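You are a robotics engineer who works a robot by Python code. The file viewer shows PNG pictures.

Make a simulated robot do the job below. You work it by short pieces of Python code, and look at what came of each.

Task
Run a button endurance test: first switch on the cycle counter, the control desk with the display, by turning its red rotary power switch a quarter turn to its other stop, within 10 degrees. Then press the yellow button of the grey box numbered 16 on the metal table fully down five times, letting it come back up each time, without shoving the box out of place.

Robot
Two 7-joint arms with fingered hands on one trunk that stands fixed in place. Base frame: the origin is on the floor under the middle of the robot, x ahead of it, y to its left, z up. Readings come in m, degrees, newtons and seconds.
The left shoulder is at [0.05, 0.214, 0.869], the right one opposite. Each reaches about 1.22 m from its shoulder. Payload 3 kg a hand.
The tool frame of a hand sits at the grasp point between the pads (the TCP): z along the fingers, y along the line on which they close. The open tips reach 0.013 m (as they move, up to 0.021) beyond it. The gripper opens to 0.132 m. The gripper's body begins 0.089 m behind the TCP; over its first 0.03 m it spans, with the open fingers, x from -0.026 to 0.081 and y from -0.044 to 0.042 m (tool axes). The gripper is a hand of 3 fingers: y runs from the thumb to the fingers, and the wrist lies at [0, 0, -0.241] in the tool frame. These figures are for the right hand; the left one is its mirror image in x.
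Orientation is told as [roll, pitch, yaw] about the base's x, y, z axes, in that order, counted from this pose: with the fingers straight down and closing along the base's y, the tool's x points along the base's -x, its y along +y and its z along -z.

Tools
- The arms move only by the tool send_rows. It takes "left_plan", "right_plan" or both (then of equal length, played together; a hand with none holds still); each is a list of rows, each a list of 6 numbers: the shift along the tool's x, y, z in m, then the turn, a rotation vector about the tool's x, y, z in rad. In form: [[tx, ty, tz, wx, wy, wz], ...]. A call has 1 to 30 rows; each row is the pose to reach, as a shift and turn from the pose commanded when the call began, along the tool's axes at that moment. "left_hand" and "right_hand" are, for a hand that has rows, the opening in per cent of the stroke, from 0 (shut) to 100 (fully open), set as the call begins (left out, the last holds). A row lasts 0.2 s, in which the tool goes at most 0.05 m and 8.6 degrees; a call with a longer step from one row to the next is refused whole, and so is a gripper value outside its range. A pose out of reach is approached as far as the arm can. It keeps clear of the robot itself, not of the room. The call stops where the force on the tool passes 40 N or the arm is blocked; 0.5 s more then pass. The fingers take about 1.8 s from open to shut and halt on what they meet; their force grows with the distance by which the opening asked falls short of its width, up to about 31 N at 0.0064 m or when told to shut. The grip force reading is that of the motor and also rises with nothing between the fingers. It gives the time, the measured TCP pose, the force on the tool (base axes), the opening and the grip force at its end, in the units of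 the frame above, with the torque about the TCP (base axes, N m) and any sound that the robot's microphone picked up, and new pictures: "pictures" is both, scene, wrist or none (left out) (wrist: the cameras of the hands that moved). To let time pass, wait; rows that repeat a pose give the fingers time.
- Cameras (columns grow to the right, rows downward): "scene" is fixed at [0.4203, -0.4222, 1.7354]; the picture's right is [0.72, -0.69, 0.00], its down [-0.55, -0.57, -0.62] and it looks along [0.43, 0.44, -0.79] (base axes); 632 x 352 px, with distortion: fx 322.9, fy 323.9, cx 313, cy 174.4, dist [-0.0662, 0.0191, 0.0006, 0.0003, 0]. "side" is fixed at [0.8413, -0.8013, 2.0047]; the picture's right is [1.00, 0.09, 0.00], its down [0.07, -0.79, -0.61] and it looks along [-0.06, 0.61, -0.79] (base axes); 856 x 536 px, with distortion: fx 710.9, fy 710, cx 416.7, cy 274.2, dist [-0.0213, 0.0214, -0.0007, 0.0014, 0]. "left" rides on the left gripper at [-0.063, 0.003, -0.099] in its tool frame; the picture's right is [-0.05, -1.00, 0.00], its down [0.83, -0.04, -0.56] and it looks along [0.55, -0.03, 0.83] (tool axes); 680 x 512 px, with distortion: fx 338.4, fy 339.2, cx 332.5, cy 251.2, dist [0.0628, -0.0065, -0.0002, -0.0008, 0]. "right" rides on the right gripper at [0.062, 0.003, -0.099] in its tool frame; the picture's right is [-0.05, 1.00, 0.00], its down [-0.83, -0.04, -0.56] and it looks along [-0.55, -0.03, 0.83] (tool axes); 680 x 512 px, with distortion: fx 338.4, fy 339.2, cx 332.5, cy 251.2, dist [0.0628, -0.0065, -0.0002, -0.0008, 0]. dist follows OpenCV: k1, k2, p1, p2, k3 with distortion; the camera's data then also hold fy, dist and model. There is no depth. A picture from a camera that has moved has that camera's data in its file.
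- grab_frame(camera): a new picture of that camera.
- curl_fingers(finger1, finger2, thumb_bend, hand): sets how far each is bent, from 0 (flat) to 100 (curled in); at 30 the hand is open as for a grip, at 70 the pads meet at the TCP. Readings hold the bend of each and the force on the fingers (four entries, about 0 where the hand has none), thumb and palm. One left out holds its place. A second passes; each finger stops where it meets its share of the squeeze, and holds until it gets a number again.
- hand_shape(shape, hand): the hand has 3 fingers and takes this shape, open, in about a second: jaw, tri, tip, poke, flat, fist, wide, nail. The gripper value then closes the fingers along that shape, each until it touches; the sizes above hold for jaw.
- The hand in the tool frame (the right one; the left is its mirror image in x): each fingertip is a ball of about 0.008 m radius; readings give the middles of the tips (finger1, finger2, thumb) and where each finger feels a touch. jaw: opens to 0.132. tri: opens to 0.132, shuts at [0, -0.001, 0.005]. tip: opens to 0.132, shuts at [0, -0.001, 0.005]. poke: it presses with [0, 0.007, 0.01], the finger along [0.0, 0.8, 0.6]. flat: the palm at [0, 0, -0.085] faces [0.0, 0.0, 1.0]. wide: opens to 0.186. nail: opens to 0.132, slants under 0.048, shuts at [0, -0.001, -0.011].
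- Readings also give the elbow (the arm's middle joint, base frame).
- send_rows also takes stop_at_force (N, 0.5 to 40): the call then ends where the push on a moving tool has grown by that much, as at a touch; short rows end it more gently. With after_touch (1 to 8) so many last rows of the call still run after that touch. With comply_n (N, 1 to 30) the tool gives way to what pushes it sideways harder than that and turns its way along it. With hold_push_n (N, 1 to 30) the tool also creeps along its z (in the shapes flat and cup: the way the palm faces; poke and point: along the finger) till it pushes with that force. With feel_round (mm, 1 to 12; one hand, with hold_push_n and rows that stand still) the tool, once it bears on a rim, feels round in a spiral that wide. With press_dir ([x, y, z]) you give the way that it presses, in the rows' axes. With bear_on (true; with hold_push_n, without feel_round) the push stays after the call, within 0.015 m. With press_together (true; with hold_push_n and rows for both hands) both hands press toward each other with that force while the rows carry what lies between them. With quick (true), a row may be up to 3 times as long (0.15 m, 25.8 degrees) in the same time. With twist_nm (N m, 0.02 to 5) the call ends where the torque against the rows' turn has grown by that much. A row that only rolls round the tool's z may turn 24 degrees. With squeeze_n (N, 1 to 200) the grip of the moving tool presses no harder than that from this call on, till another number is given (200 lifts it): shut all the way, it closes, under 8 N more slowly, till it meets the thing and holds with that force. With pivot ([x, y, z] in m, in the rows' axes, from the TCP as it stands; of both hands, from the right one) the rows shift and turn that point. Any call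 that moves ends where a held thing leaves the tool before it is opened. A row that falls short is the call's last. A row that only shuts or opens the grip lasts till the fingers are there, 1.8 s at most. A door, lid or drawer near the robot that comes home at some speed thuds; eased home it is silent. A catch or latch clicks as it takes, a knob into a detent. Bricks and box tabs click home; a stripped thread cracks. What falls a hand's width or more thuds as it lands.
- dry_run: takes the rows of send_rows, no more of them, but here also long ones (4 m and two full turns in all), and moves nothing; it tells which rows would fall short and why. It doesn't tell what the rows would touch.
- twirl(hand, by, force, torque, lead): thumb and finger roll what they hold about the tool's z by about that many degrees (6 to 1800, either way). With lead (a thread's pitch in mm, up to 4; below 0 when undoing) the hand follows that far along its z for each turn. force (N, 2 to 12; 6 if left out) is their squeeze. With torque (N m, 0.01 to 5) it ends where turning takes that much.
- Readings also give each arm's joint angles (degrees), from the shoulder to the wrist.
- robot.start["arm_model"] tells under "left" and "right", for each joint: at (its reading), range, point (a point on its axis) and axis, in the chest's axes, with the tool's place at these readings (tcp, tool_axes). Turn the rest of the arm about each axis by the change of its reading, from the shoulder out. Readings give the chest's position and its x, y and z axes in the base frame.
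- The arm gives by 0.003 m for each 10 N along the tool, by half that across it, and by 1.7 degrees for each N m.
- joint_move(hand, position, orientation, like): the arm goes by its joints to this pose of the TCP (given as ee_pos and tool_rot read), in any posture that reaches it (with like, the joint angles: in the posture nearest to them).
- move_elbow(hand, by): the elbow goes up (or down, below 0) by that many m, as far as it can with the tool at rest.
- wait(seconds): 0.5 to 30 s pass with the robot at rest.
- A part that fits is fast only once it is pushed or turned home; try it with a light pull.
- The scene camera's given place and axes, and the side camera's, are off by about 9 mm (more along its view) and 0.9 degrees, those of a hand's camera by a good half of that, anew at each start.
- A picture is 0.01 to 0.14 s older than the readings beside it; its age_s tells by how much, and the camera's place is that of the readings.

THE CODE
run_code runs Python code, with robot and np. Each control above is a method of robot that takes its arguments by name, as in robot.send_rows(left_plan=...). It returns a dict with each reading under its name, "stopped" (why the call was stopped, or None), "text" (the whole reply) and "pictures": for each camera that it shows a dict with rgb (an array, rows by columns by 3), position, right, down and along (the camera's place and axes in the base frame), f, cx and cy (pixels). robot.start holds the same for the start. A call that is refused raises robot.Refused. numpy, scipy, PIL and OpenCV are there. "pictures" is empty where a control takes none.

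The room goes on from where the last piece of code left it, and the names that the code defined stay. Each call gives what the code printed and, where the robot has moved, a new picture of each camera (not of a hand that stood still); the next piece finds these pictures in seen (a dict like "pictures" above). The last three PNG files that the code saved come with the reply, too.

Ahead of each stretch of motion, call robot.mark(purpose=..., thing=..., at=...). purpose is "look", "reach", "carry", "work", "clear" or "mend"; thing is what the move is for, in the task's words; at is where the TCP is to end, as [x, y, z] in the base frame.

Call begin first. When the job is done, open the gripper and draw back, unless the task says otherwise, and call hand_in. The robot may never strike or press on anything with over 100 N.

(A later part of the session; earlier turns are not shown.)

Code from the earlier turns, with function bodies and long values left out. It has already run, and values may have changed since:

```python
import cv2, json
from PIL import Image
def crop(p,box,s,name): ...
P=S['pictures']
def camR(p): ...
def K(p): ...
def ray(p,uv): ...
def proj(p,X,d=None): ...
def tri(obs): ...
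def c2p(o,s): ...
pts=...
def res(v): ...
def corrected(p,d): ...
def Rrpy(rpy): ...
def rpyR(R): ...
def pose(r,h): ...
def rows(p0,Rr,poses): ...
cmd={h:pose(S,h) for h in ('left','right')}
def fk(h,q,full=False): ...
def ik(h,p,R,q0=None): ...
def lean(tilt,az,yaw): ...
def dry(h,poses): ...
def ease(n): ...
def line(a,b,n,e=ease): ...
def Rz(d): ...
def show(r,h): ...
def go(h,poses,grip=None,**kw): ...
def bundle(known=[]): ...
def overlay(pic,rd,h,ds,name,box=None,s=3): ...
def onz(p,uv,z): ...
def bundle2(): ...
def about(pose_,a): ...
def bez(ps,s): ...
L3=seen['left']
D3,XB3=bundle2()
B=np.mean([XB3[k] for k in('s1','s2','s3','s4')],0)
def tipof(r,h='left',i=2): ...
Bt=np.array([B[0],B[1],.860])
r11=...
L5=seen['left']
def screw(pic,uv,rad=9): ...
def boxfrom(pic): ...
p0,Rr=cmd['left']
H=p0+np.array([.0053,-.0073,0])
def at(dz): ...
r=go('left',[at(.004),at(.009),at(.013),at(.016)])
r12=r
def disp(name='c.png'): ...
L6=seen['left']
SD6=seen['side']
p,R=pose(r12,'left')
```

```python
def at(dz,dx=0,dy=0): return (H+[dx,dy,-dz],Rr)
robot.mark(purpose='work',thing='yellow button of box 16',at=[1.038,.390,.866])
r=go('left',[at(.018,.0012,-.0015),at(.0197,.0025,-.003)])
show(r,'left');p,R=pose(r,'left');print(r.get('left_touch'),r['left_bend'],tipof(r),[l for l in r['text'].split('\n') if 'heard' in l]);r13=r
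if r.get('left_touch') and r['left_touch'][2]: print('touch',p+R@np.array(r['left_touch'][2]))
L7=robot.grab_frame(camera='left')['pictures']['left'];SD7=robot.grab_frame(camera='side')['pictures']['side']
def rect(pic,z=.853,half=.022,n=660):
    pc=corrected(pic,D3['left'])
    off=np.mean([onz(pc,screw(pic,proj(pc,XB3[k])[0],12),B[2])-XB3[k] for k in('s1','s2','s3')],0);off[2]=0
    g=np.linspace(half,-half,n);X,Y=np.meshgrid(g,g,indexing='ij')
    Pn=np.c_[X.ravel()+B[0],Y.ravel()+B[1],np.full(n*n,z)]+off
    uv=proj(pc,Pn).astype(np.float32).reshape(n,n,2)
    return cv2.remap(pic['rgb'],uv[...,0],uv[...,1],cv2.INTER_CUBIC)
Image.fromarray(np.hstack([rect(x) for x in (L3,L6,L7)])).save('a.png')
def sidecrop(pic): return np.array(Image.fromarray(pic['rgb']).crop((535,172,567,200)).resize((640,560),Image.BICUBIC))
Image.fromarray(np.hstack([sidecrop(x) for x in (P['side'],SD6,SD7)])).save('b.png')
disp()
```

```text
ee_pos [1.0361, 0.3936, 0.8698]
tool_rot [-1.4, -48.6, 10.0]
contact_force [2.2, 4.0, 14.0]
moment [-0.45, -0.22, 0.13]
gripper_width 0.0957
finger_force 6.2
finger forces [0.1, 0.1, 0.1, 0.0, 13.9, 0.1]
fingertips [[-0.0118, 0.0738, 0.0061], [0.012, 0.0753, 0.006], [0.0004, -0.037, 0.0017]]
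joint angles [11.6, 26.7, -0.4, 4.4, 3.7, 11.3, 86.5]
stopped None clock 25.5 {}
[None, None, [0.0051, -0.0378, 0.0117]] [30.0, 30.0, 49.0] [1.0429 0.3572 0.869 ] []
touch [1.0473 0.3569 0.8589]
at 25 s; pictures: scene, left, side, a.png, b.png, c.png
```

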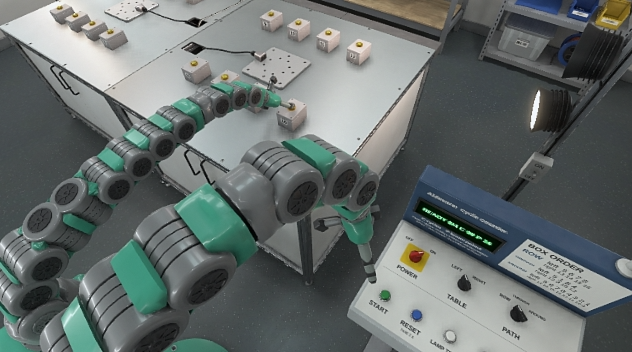

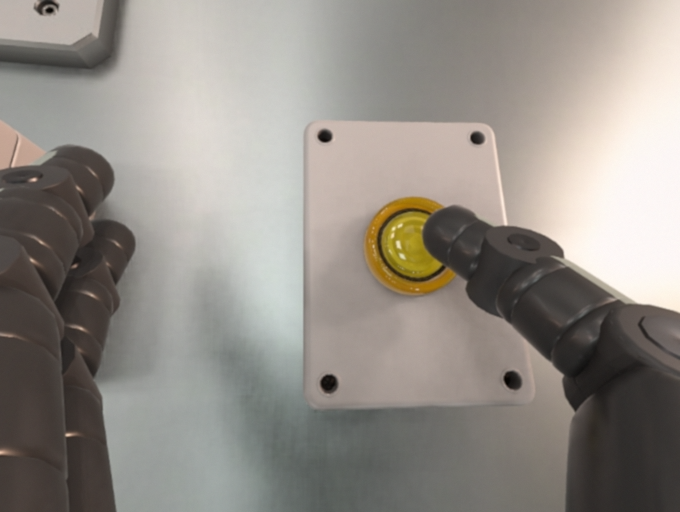

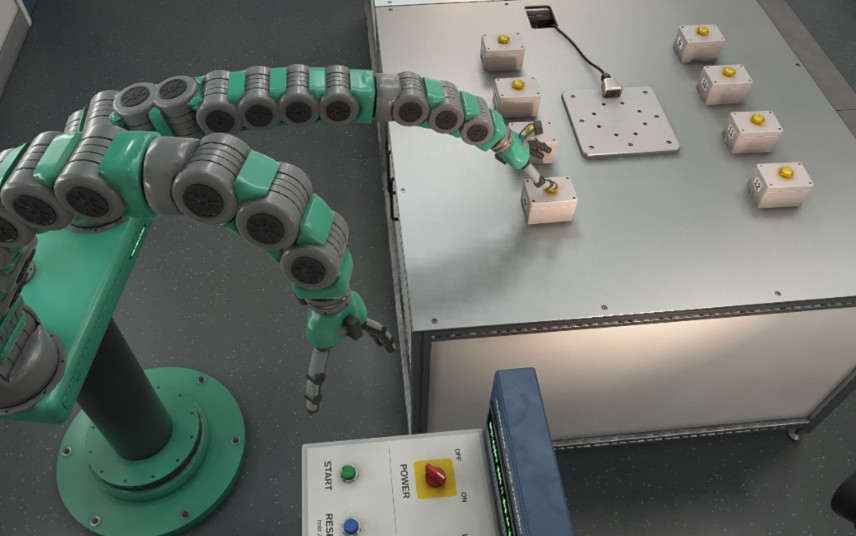

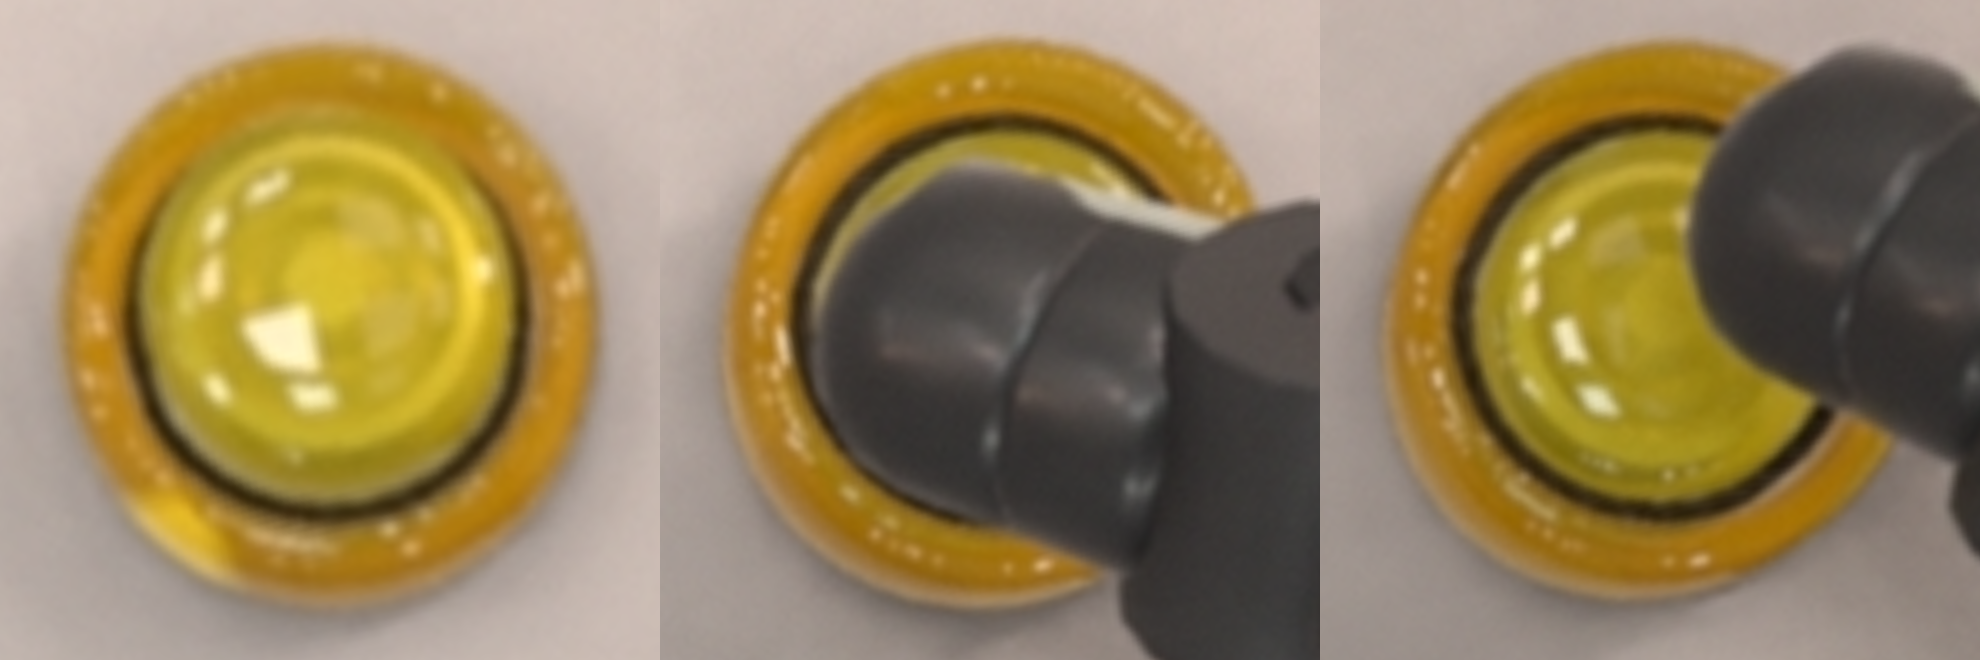

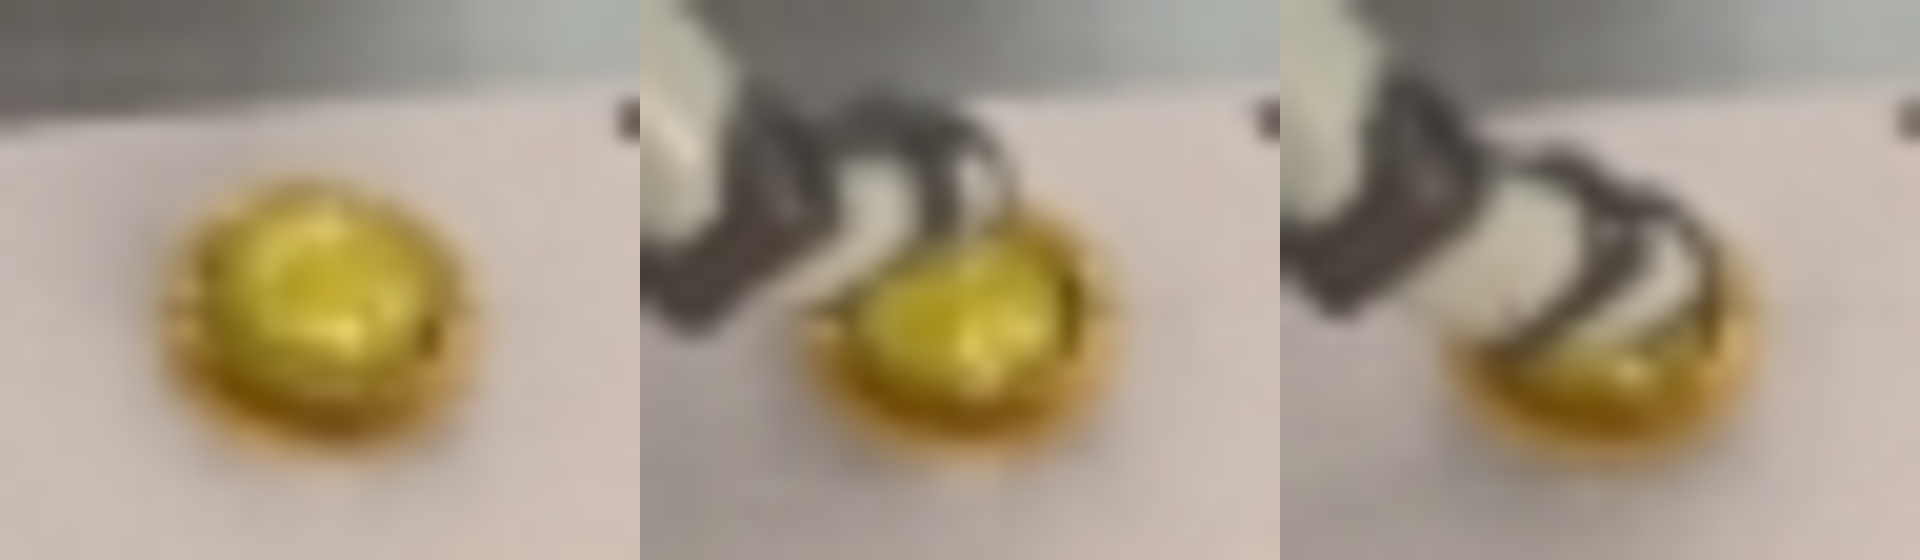

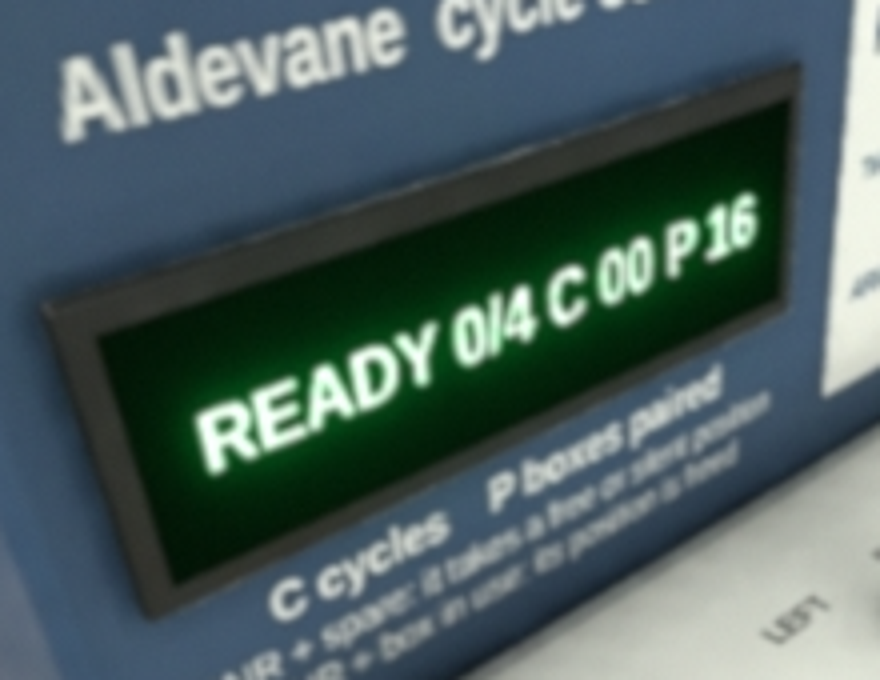

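```python
robot.mark(purpose='work',thing='yellow button of box 16',at=[1.039,.395,.885])
r=go('left',[at(.013,.0015,-.001),at(.004,.001,0),at(-.002,.001,0)])
def report(r):
    p,R=pose(r,'left');t=r.get('left_touch')
    print('t',r['clock'],'pos',p,'F',r['left_contact_force'],'thumb',r['left_fingertips'][2],r['left_bend'],'tip-B',tipof(r)-Bt,'touch-B',(p+R@np.array(t[2])-Bt) if t and t[2] else None,r['stopped'],[l for l in r['text'].split('\n') if 'heard' in l])
report(r);r14=r
L8=robot.grab_frame(camera='left')['pictures']['left'];SD8=robot.grab_frame(camera='side')['pictures']['side']
Image.fromarray(np.hstack([rect(x) for x in (L3,L5,L8)])).save('a.png')
Image.fromarray(np.hstack([sidecrop(x) for x in (P['side'],SD6,SD8)])).save('b.png')
disp()
```

```text
t 26.6 pos [1.036  0.3943 0.8856] F [0.0, 0.4, -0.2] thumb [0.0002, -0.0489, -0.0029] [30.0, 30.0, 42.0] tip-B [-0.004  -0.0195  0.0275] touch-B None None []
at 27 s; pictures: scene, left, side, a.png, b.png, c.png
```

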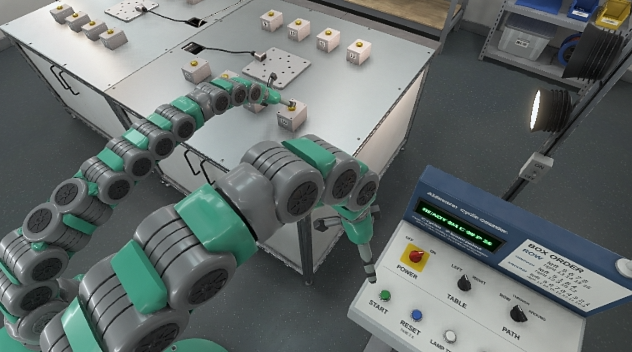

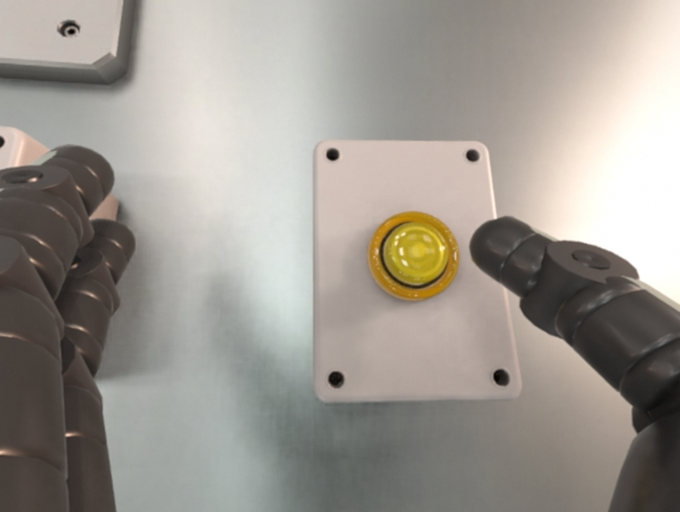

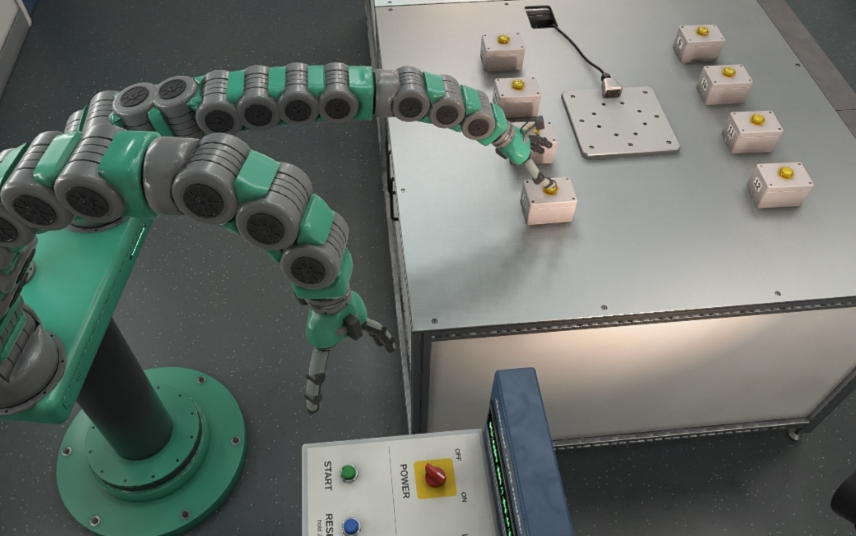

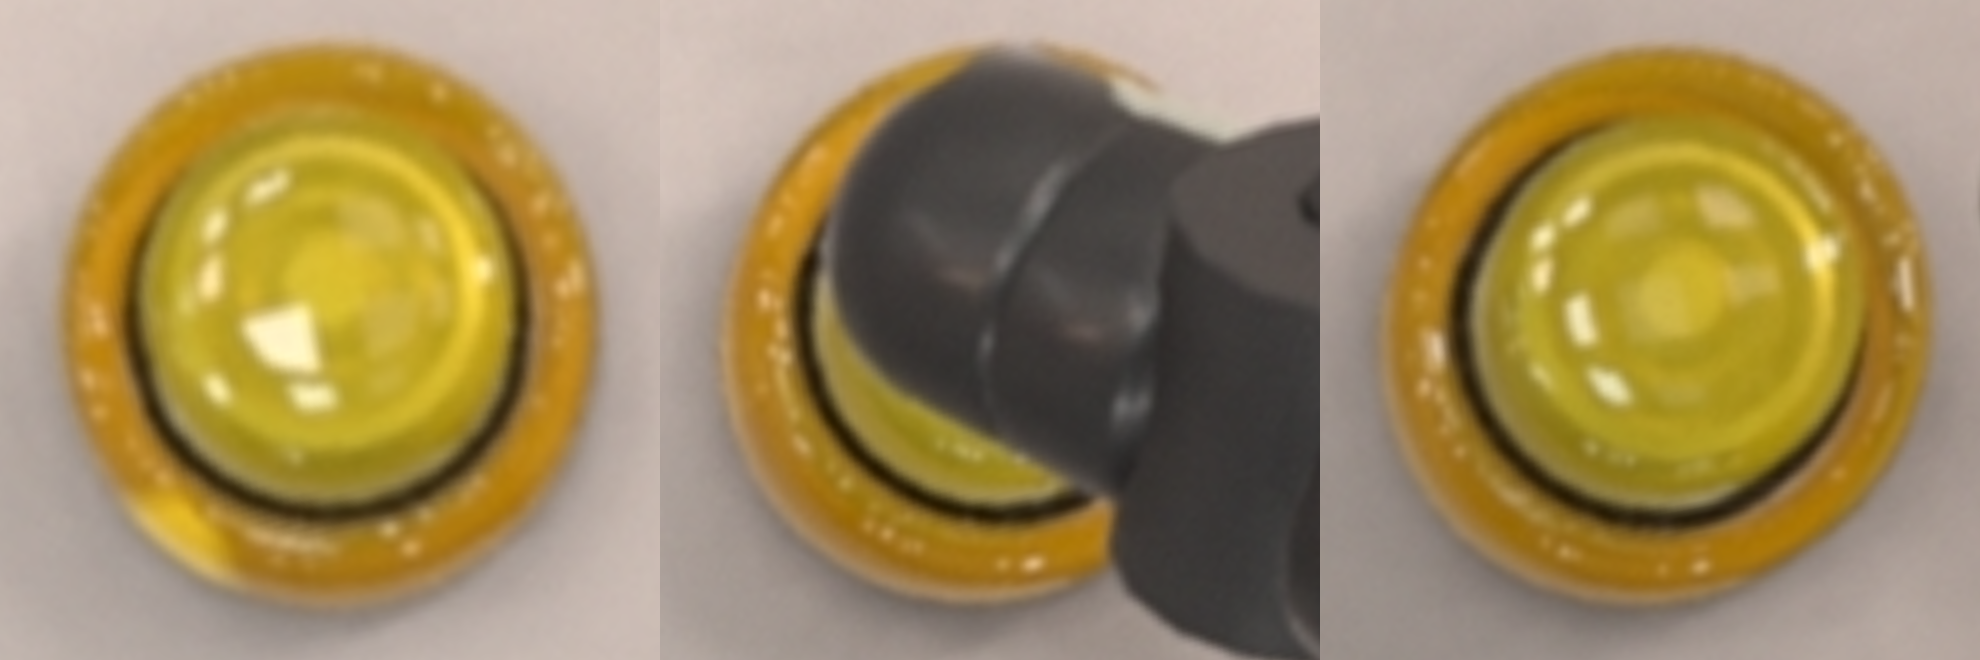

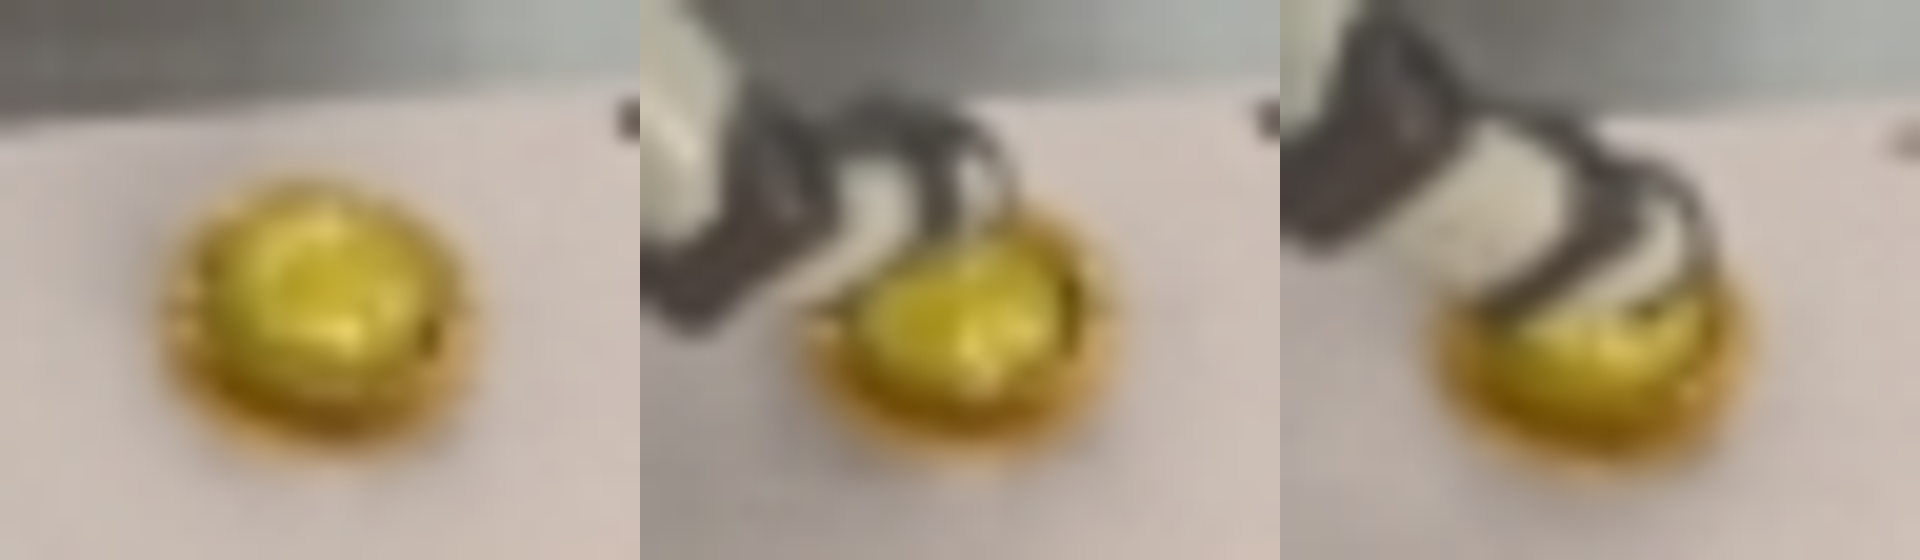

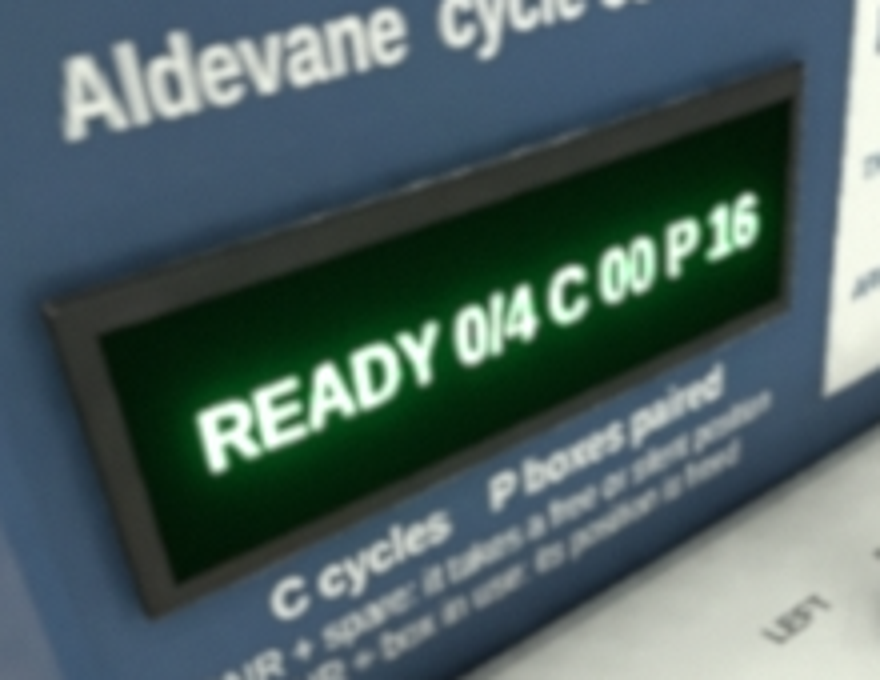

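```python
o=boxfrom(L8);print(o.mean(0))
def sidescrews(pic):
    return np.array([screw(pic,np.array(pts[k]['side']),3) for k in('s2','s3','s4')])
print(sidescrews(P['side']));print(sidescrews(SD7));print(sidescrews(SD8))
sdc=corrected(P['side'],D3['side'])
print([onz(sdc,b,B[2])-onz(sdc,a,B[2]) for a,b in zip(sidescrews(P['side']),sidescrews(SD8))])
```

```text
s1 [330.9748 376.4462] [335.4767 378.7303] [-0.0005 -0.0018  0.0002]
s2 [326.529  152.6757] [332.0764 154.528 ] [-0.0003 -0.0026 -0.    ]
s3 [466.2464 152.6928] [471.5804 155.4277] [-0.0009 -0.0025  0.0001]
s4 [495.6135 372.8426] [500.0896 376.9616] [-0.0011 -0.0019 -0.0003]
[-0.0007 -0.0022  0.    ]
[[566.5824 177.6754]
 [573.5495 197.214 ]
 [533.2463 200.5092]]
[[566.8869 177.7533]
 [573.6027 197.2222]
 [533.2304 200.4723]]
code30:6: RuntimeWarning: invalid value encountered in scalar divide
  yy,xx=np.mgrid[-rad:rad+1,-rad:rad+1];return np.array([x+(wt*xx).sum()/wt.sum(),y+(wt*yy).sum()/wt.sum()])
[[     nan      nan]
 [573.1626 198.    ]
 [532.5702 201.1418]]
[array([nan, nan, nan]), array([-0.001 , -0.0026,  0.    ]), array([-0.0015, -0.0021,  0.    ])]
at 27 s; pictures: none, as the robot has not moved
```

```python
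Bn=Bt+[-.001,-.0024,0]
fwd=np.array([np.cos(np.radians(9)),np.sin(np.radians(9)),0])
p0,Rr=cmd['left']
tgt=np.array([Bn[0],Bn[1],.883])-.004*fwd-Rr@np.array([.012,.008,.005]);print(p0,tgt)
pl=[(bez([p0,p0+[.003,-.005,.016],tgt],s),Rr) for s in (.15,.35,.55,.72,.86,.96,1.)]
t=robot.dry_run(left_plan=rows(p0,Rr,pl+[(tgt-[0,0,.025],Rr)]))['text'];print(t)
def report(r,i=1):
    p,R=pose(r,'left');t=r.get('left_touch')
    print('t',r['clock'],'pos',p,'F',r['left_contact_force'],'tips',r['left_fingertips'],r['left_bend'],r['left_shape'],r['left_finger forces'],'tip-B',tipof(r,'left',i)-Bn,'touch-B',[(p+R@np.array(x)-Bn) if x else None for x in t] if t else None,r['stopped'],[l for l in r['text'].split('\n') if 'heard' in l])
if t.startswith('every'):
    robot.mark(purpose='mend',thing='yellow button of box 16',at=[float(x) for x in tgt])
    r=go('left',pl,grip=0);report(r);r15=r
```

```text
[1.0355 0.3948 0.8857] [1.0458 0.3549 0.8953]
every row is in reach
left fingertips at the last pose, as now bent (base frame): [[1.047, 0.429, 0.875], [1.031, 0.426, 0.857], [1.051, 0.305, 0.873]]
t 28.5 pos [1.047  0.354  0.8954] F [0.7, 0.4, 0.0] tips [[-0.0125, 0.0508, 0.0054], [0.0121, 0.0509, 0.0049], [0.0003, -0.0617, 0.0042]] [44.0, 44.0, 39.0] jaw [0.0, 0.1, 0.0, 0.0, 0.0, 0.0] tip-B [-0.0095  0.0409  0.023 ] touch-B None None []
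at 28 s; pictures: scene, left, side
```

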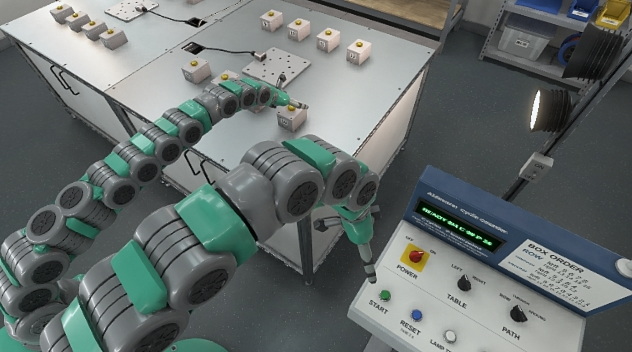

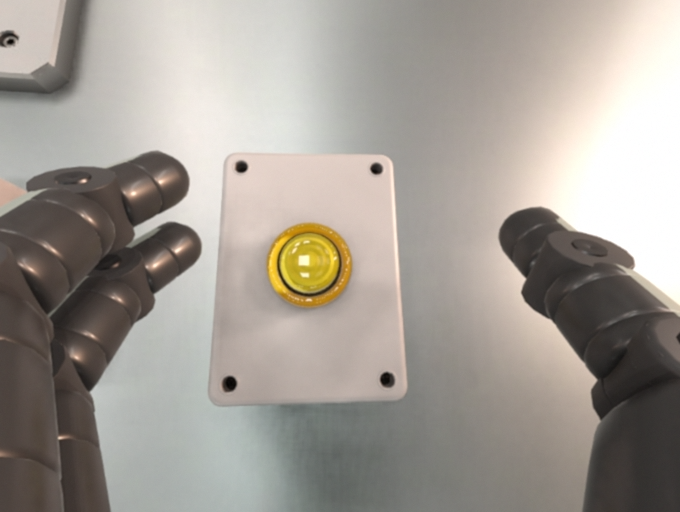

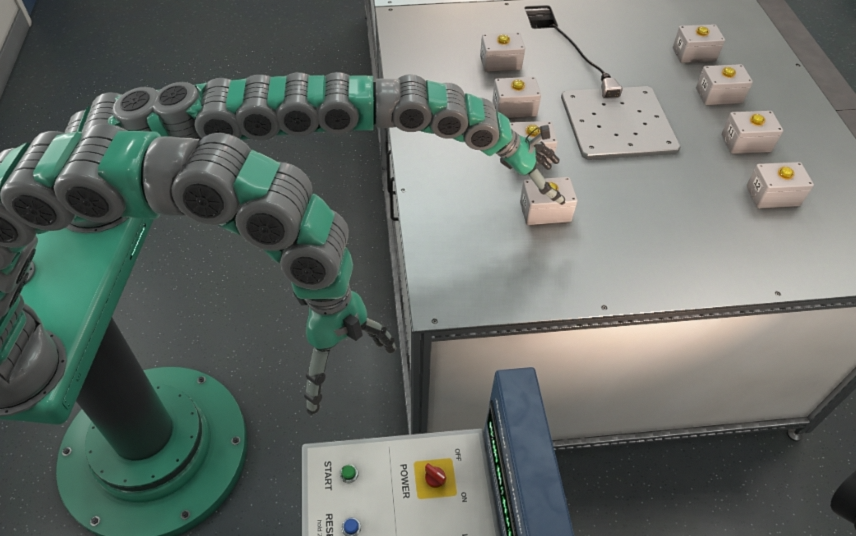

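```python
L9=seen['left']
robot.mark(purpose='mend',thing='yellow button of box 16',at=[float(x) for x in tgt])
r=go('left',[cmd['left']],grip=0);report(r);r16=r
o=boxfrom(L9);print(o.mean(0))
```

```text
t 29.2 pos [1.047  0.3541 0.8954] F [-0.3, 0.9, -0.2] tips [[-0.0124, 0.0411, 0.0058], [0.0119, 0.0415, 0.0055], [0.0003, -0.0617, 0.0042]] [50.0, 50.0, 40.0] jaw [0.0, 0.0, 0.1, 0.1, 0.0, 0.1] tip-B [-0.0074  0.0318  0.0228] touch-B None None []
s1 [227.7615 379.488 ] [229.2962 383.3351] [-0.0012 -0.001   0.0002]
s2 [238.3233 164.5438] [241.0798 166.8058] [-0.0008 -0.0015 -0.    ]
s3 [373.0096 165.5616] [375.7785 168.5991] [-0.0013 -0.0015  0.0001]
s4 [384.6935 373.9703] [386.5072 379.1349] [-0.0018 -0.0011 -0.0003]
[-0.0013 -0.0013  0.    ]
at 29 s; pictures: scene, left, side
```

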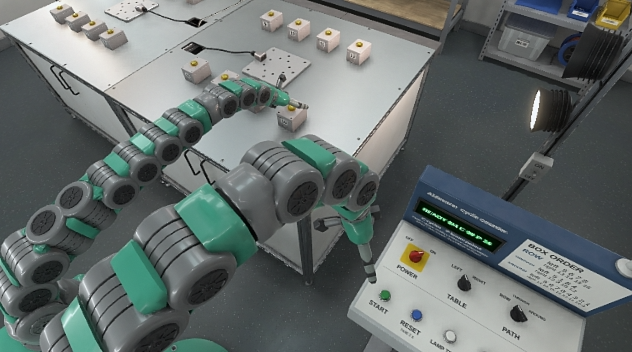

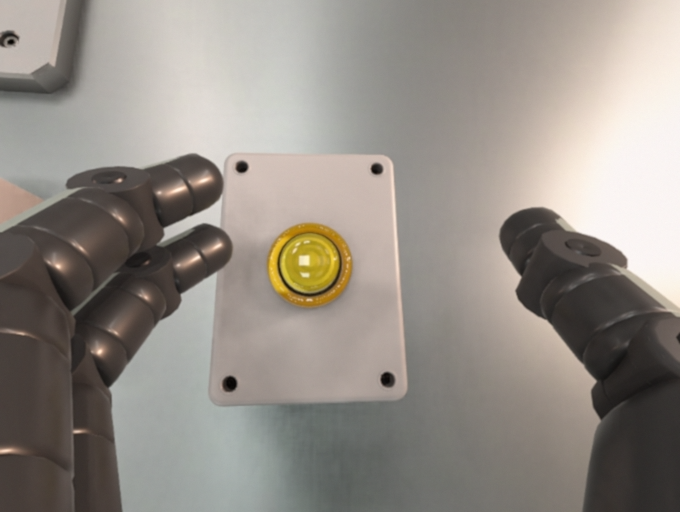

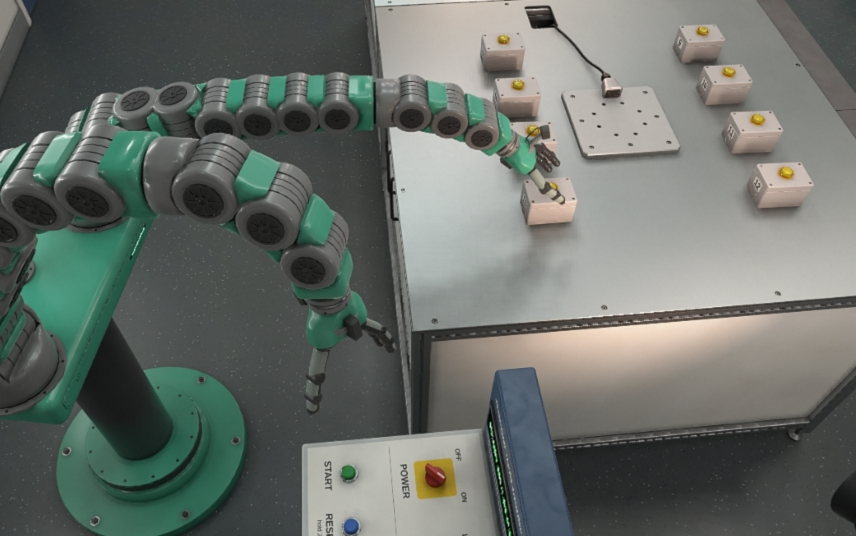

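```python
Bn=Bt+[-.0012,-.0018,0]
lat=np.array([-fwd[1],fwd[0],0])
p0,Rr=cmd['left']
tgt=np.array([Bn[0],Bn[1],.883])-.003*fwd-.002*lat-Rr@np.array([.012,.074,.005]);print(p0,tgt)
pl=line(cmd['left'],(tgt,Rr),6)
t=robot.dry_run(left_plan=rows(p0,Rr,pl+[(tgt-[0,0,.028],Rr)]))['text'];print(t)
if t.startswith('every'):
    robot.mark(purpose='mend',thing='yellow button of box 16',at=[float(x) for x in tgt])
    r=go('left',pl,grip=100);report(r);r17=r
```

```text
[1.0458 0.3549 0.8953] [1.0573 0.2885 0.8953]
every row is in reach
left fingertips at the last pose, as now bent (base frame): [[1.068, 0.298, 0.872], [1.052, 0.296, 0.854], [1.07, 0.226, 0.864]]
t 32.9 pos [1.0568 0.2863 0.8927] F [0.2, -0.4, 0.3] tips [[-0.012, 0.074, 0.0056], [0.0116, 0.0739, 0.0059], [0.0003, -0.0749, 0.0035]] [30.0, 30.0, 31.0] jaw [0.1, 0.1, 0.0, 0.0, 0.0, 0.1] tip-B [-0.0019 -0.0045  0.02  ] touch-B None None []
at 33 s; pictures: scene, left, side
```

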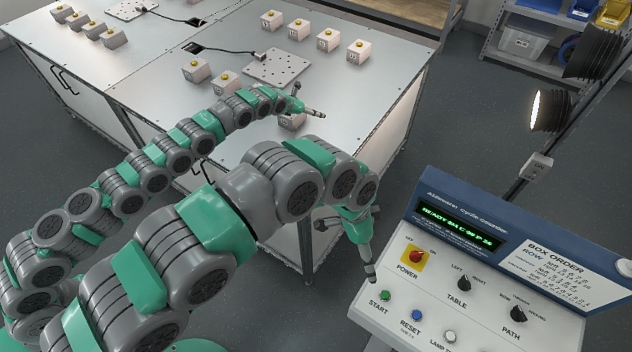

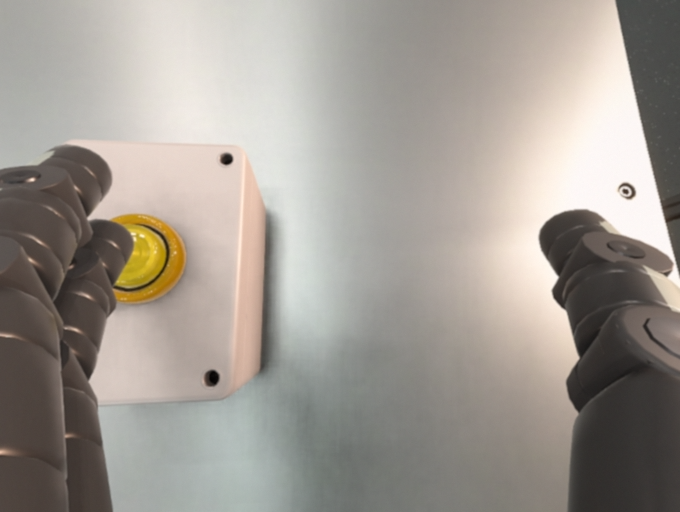

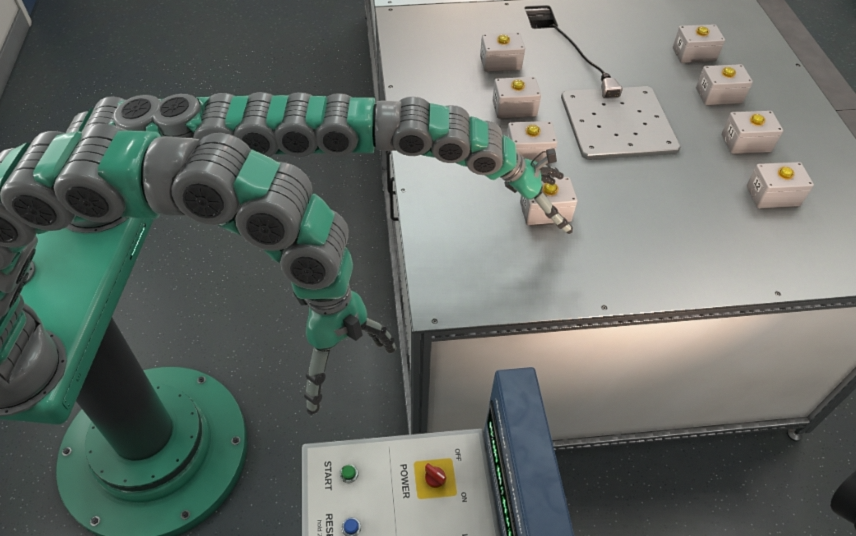

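```python
L10=seen['left']
H=cmd['left'][0]+np.array([0,.002,0])
robot.mark(purpose='work',thing='yellow button of box 16',at=[float(x) for x in H-[0,0,.018]])
r=go('left',[at(.005),at(.012),at(.018)]);report(r);r18=r
L11=robot.grab_frame(camera='left')['pictures']['left'];SD11=robot.grab_frame(camera='side')['pictures']['side']
def rect(pic,z=.853,half=.022,n=660,keys=('s3','s4')):
    pc=corrected(pic,D3['left'])
    off=np.mean([onz(pc,screw(pic,proj(pc,XB3[k]+[-.001,-.002,0])[0],12),B[2])-XB3[k] for k in keys],0);off[2]=0;print('box off',off)
    g=np.linspace(half,-half,n);X,Y=np.meshgrid(g,g,indexing='ij')
    Pn=np.c_[X.ravel()+B[0],Y.ravel()+B[1],np.full(n*n,z)]+off
    uv=proj(pc,Pn).astype(np.float32).reshape(n,n,2)
    return cv2.remap(pic['rgb'],uv[...,0],uv[...,1],cv2.INTER_CUBIC)
Image.fromarray(np.hstack([rect(x) for x in (L10,L11)])).save('a.png')
Image.fromarray(np.hstack([sidecrop(x) for x in (seen['side'],SD6,SD11)])).save('b.png')
```

```text
t 33.8 pos [1.0571 0.2873 0.8785] F [1.5, -0.4, 3.1] tips [[-0.012, 0.074, 0.0056], [0.0121, 0.0747, 0.0047], [0.0003, -0.0749, 0.0035]] [30.0, 30.0, 31.0] jaw [0.0, 3.7, 0.0, 0.0, 0.0, 0.0] tip-B [-0.0028 -0.0028  0.0068] touch-B [None, array([-0.0016,  0.004 , -0.0008]), None] None []
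box off [-0.     -0.0023  0.    ]
box off [-0.0007 -0.0031  0.    ]
at 34 s; pictures: scene, left, side, a.png, b.png
```

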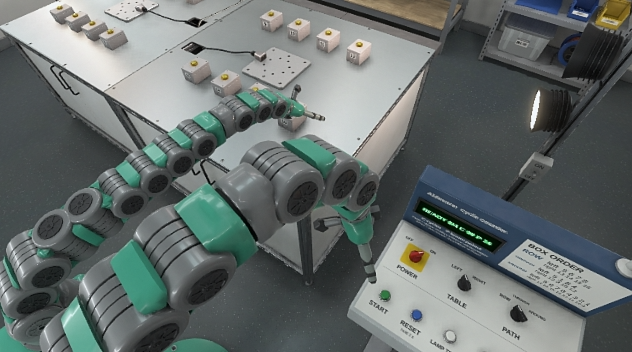

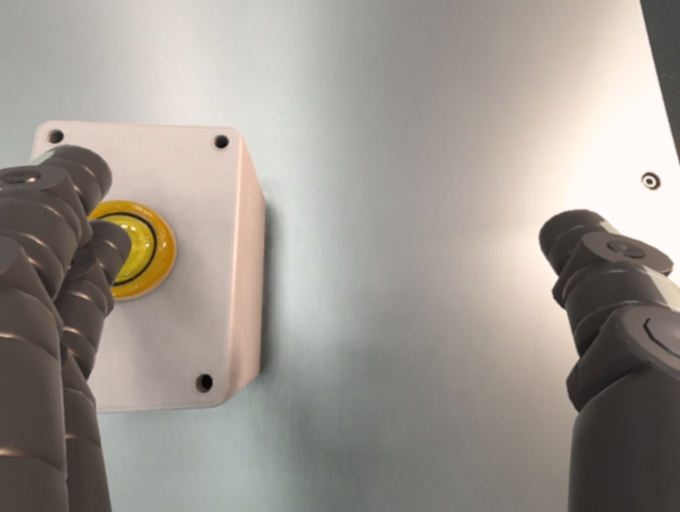

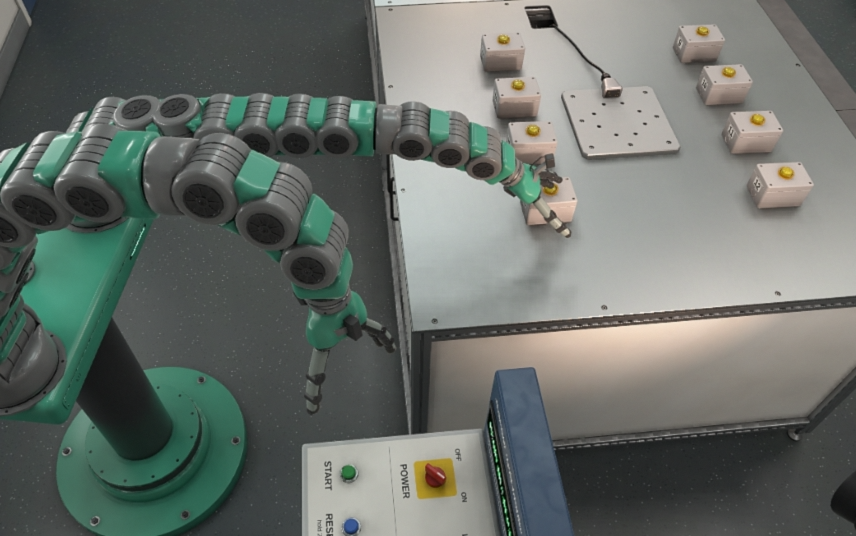

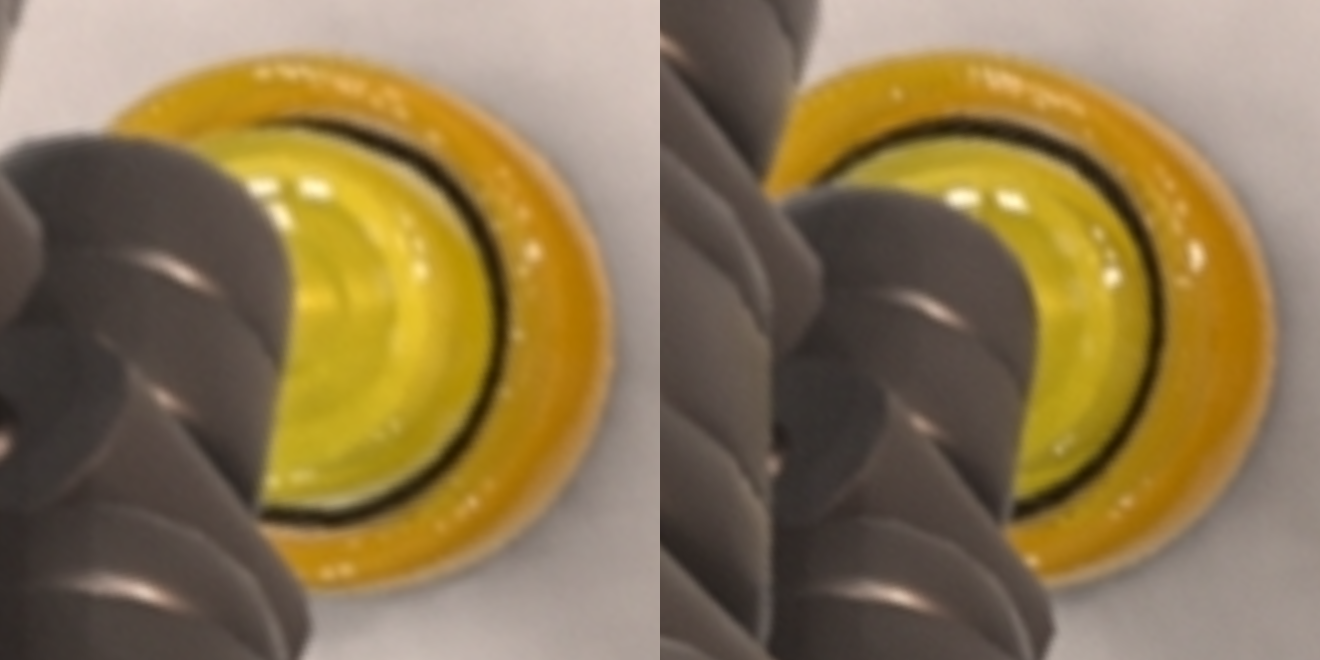

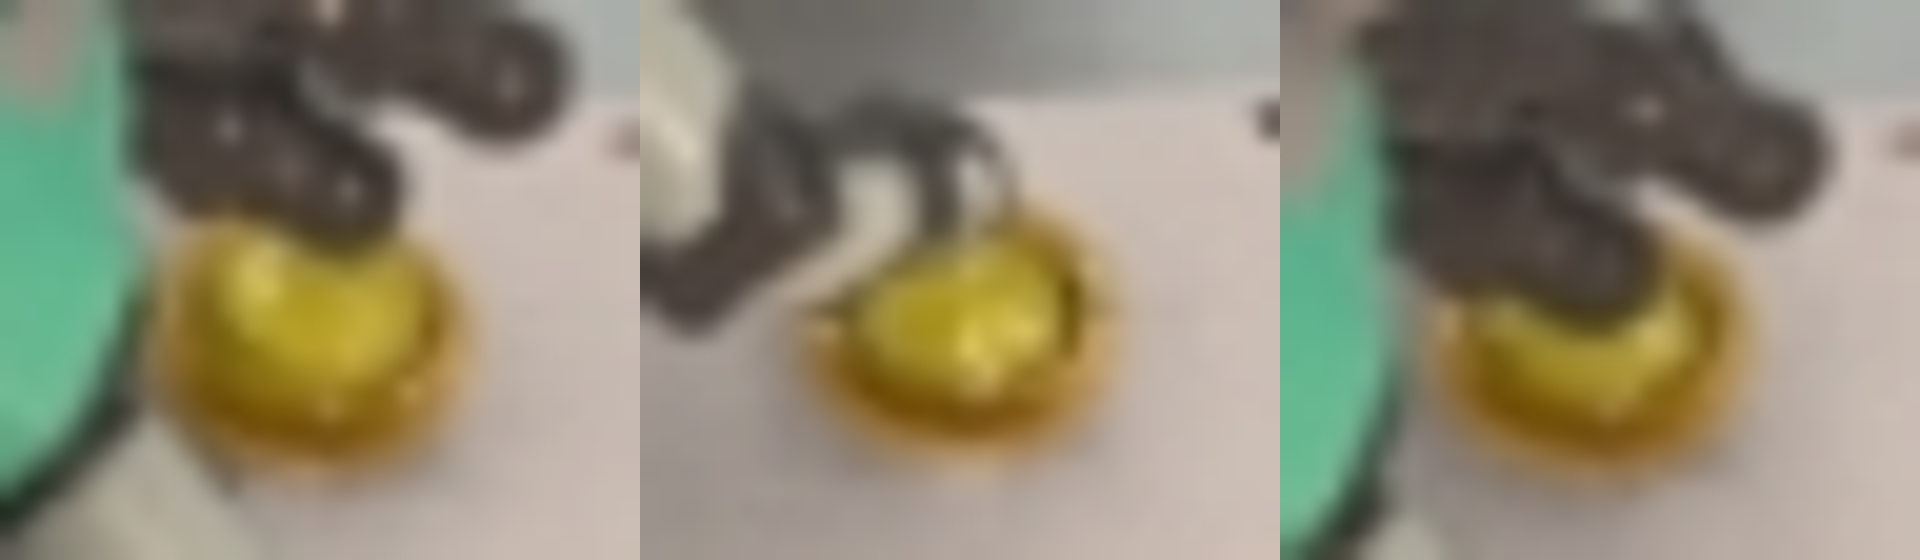

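```python
robot.mark(purpose='work',thing='yellow button of box 16',at=[float(x) for x in H-[0,0,.023]])
r=go('left',[at(.023)]);report(r);r19=r
L12=robot.grab_frame(camera='left')['pictures']['left'];SD12=robot.grab_frame(camera='side')['pictures']['side']
Image.fromarray(np.hstack([rect(x) for x in (L10,L11,L12)])).save('a.png')
Image.fromarray(np.hstack([sidecrop(x) for x in (SD11,SD12)])).save('b.png')
```

```text
t 34.4 pos [1.058  0.2874 0.8776] F [1.1, -1.2, 10.0] tips [[-0.012, 0.074, 0.0056], [0.0121, 0.0747, 0.0047], [0.0003, -0.0749, 0.0035]] [30.0, 29.0, 31.0] jaw [0.0, 9.7, 0.0, 0.0, 0.0, 0.0] tip-B [-0.0019 -0.0026  0.0067] touch-B [None, array([-0.001 ,  0.0049, -0.0002]), None] None []
box off [-0.     -0.0023  0.    ]
box off [-0.0007 -0.0031  0.    ]
box off [-0.0012 -0.0014  0.    ]
at 34 s; pictures: scene, side, a.png, b.png
```

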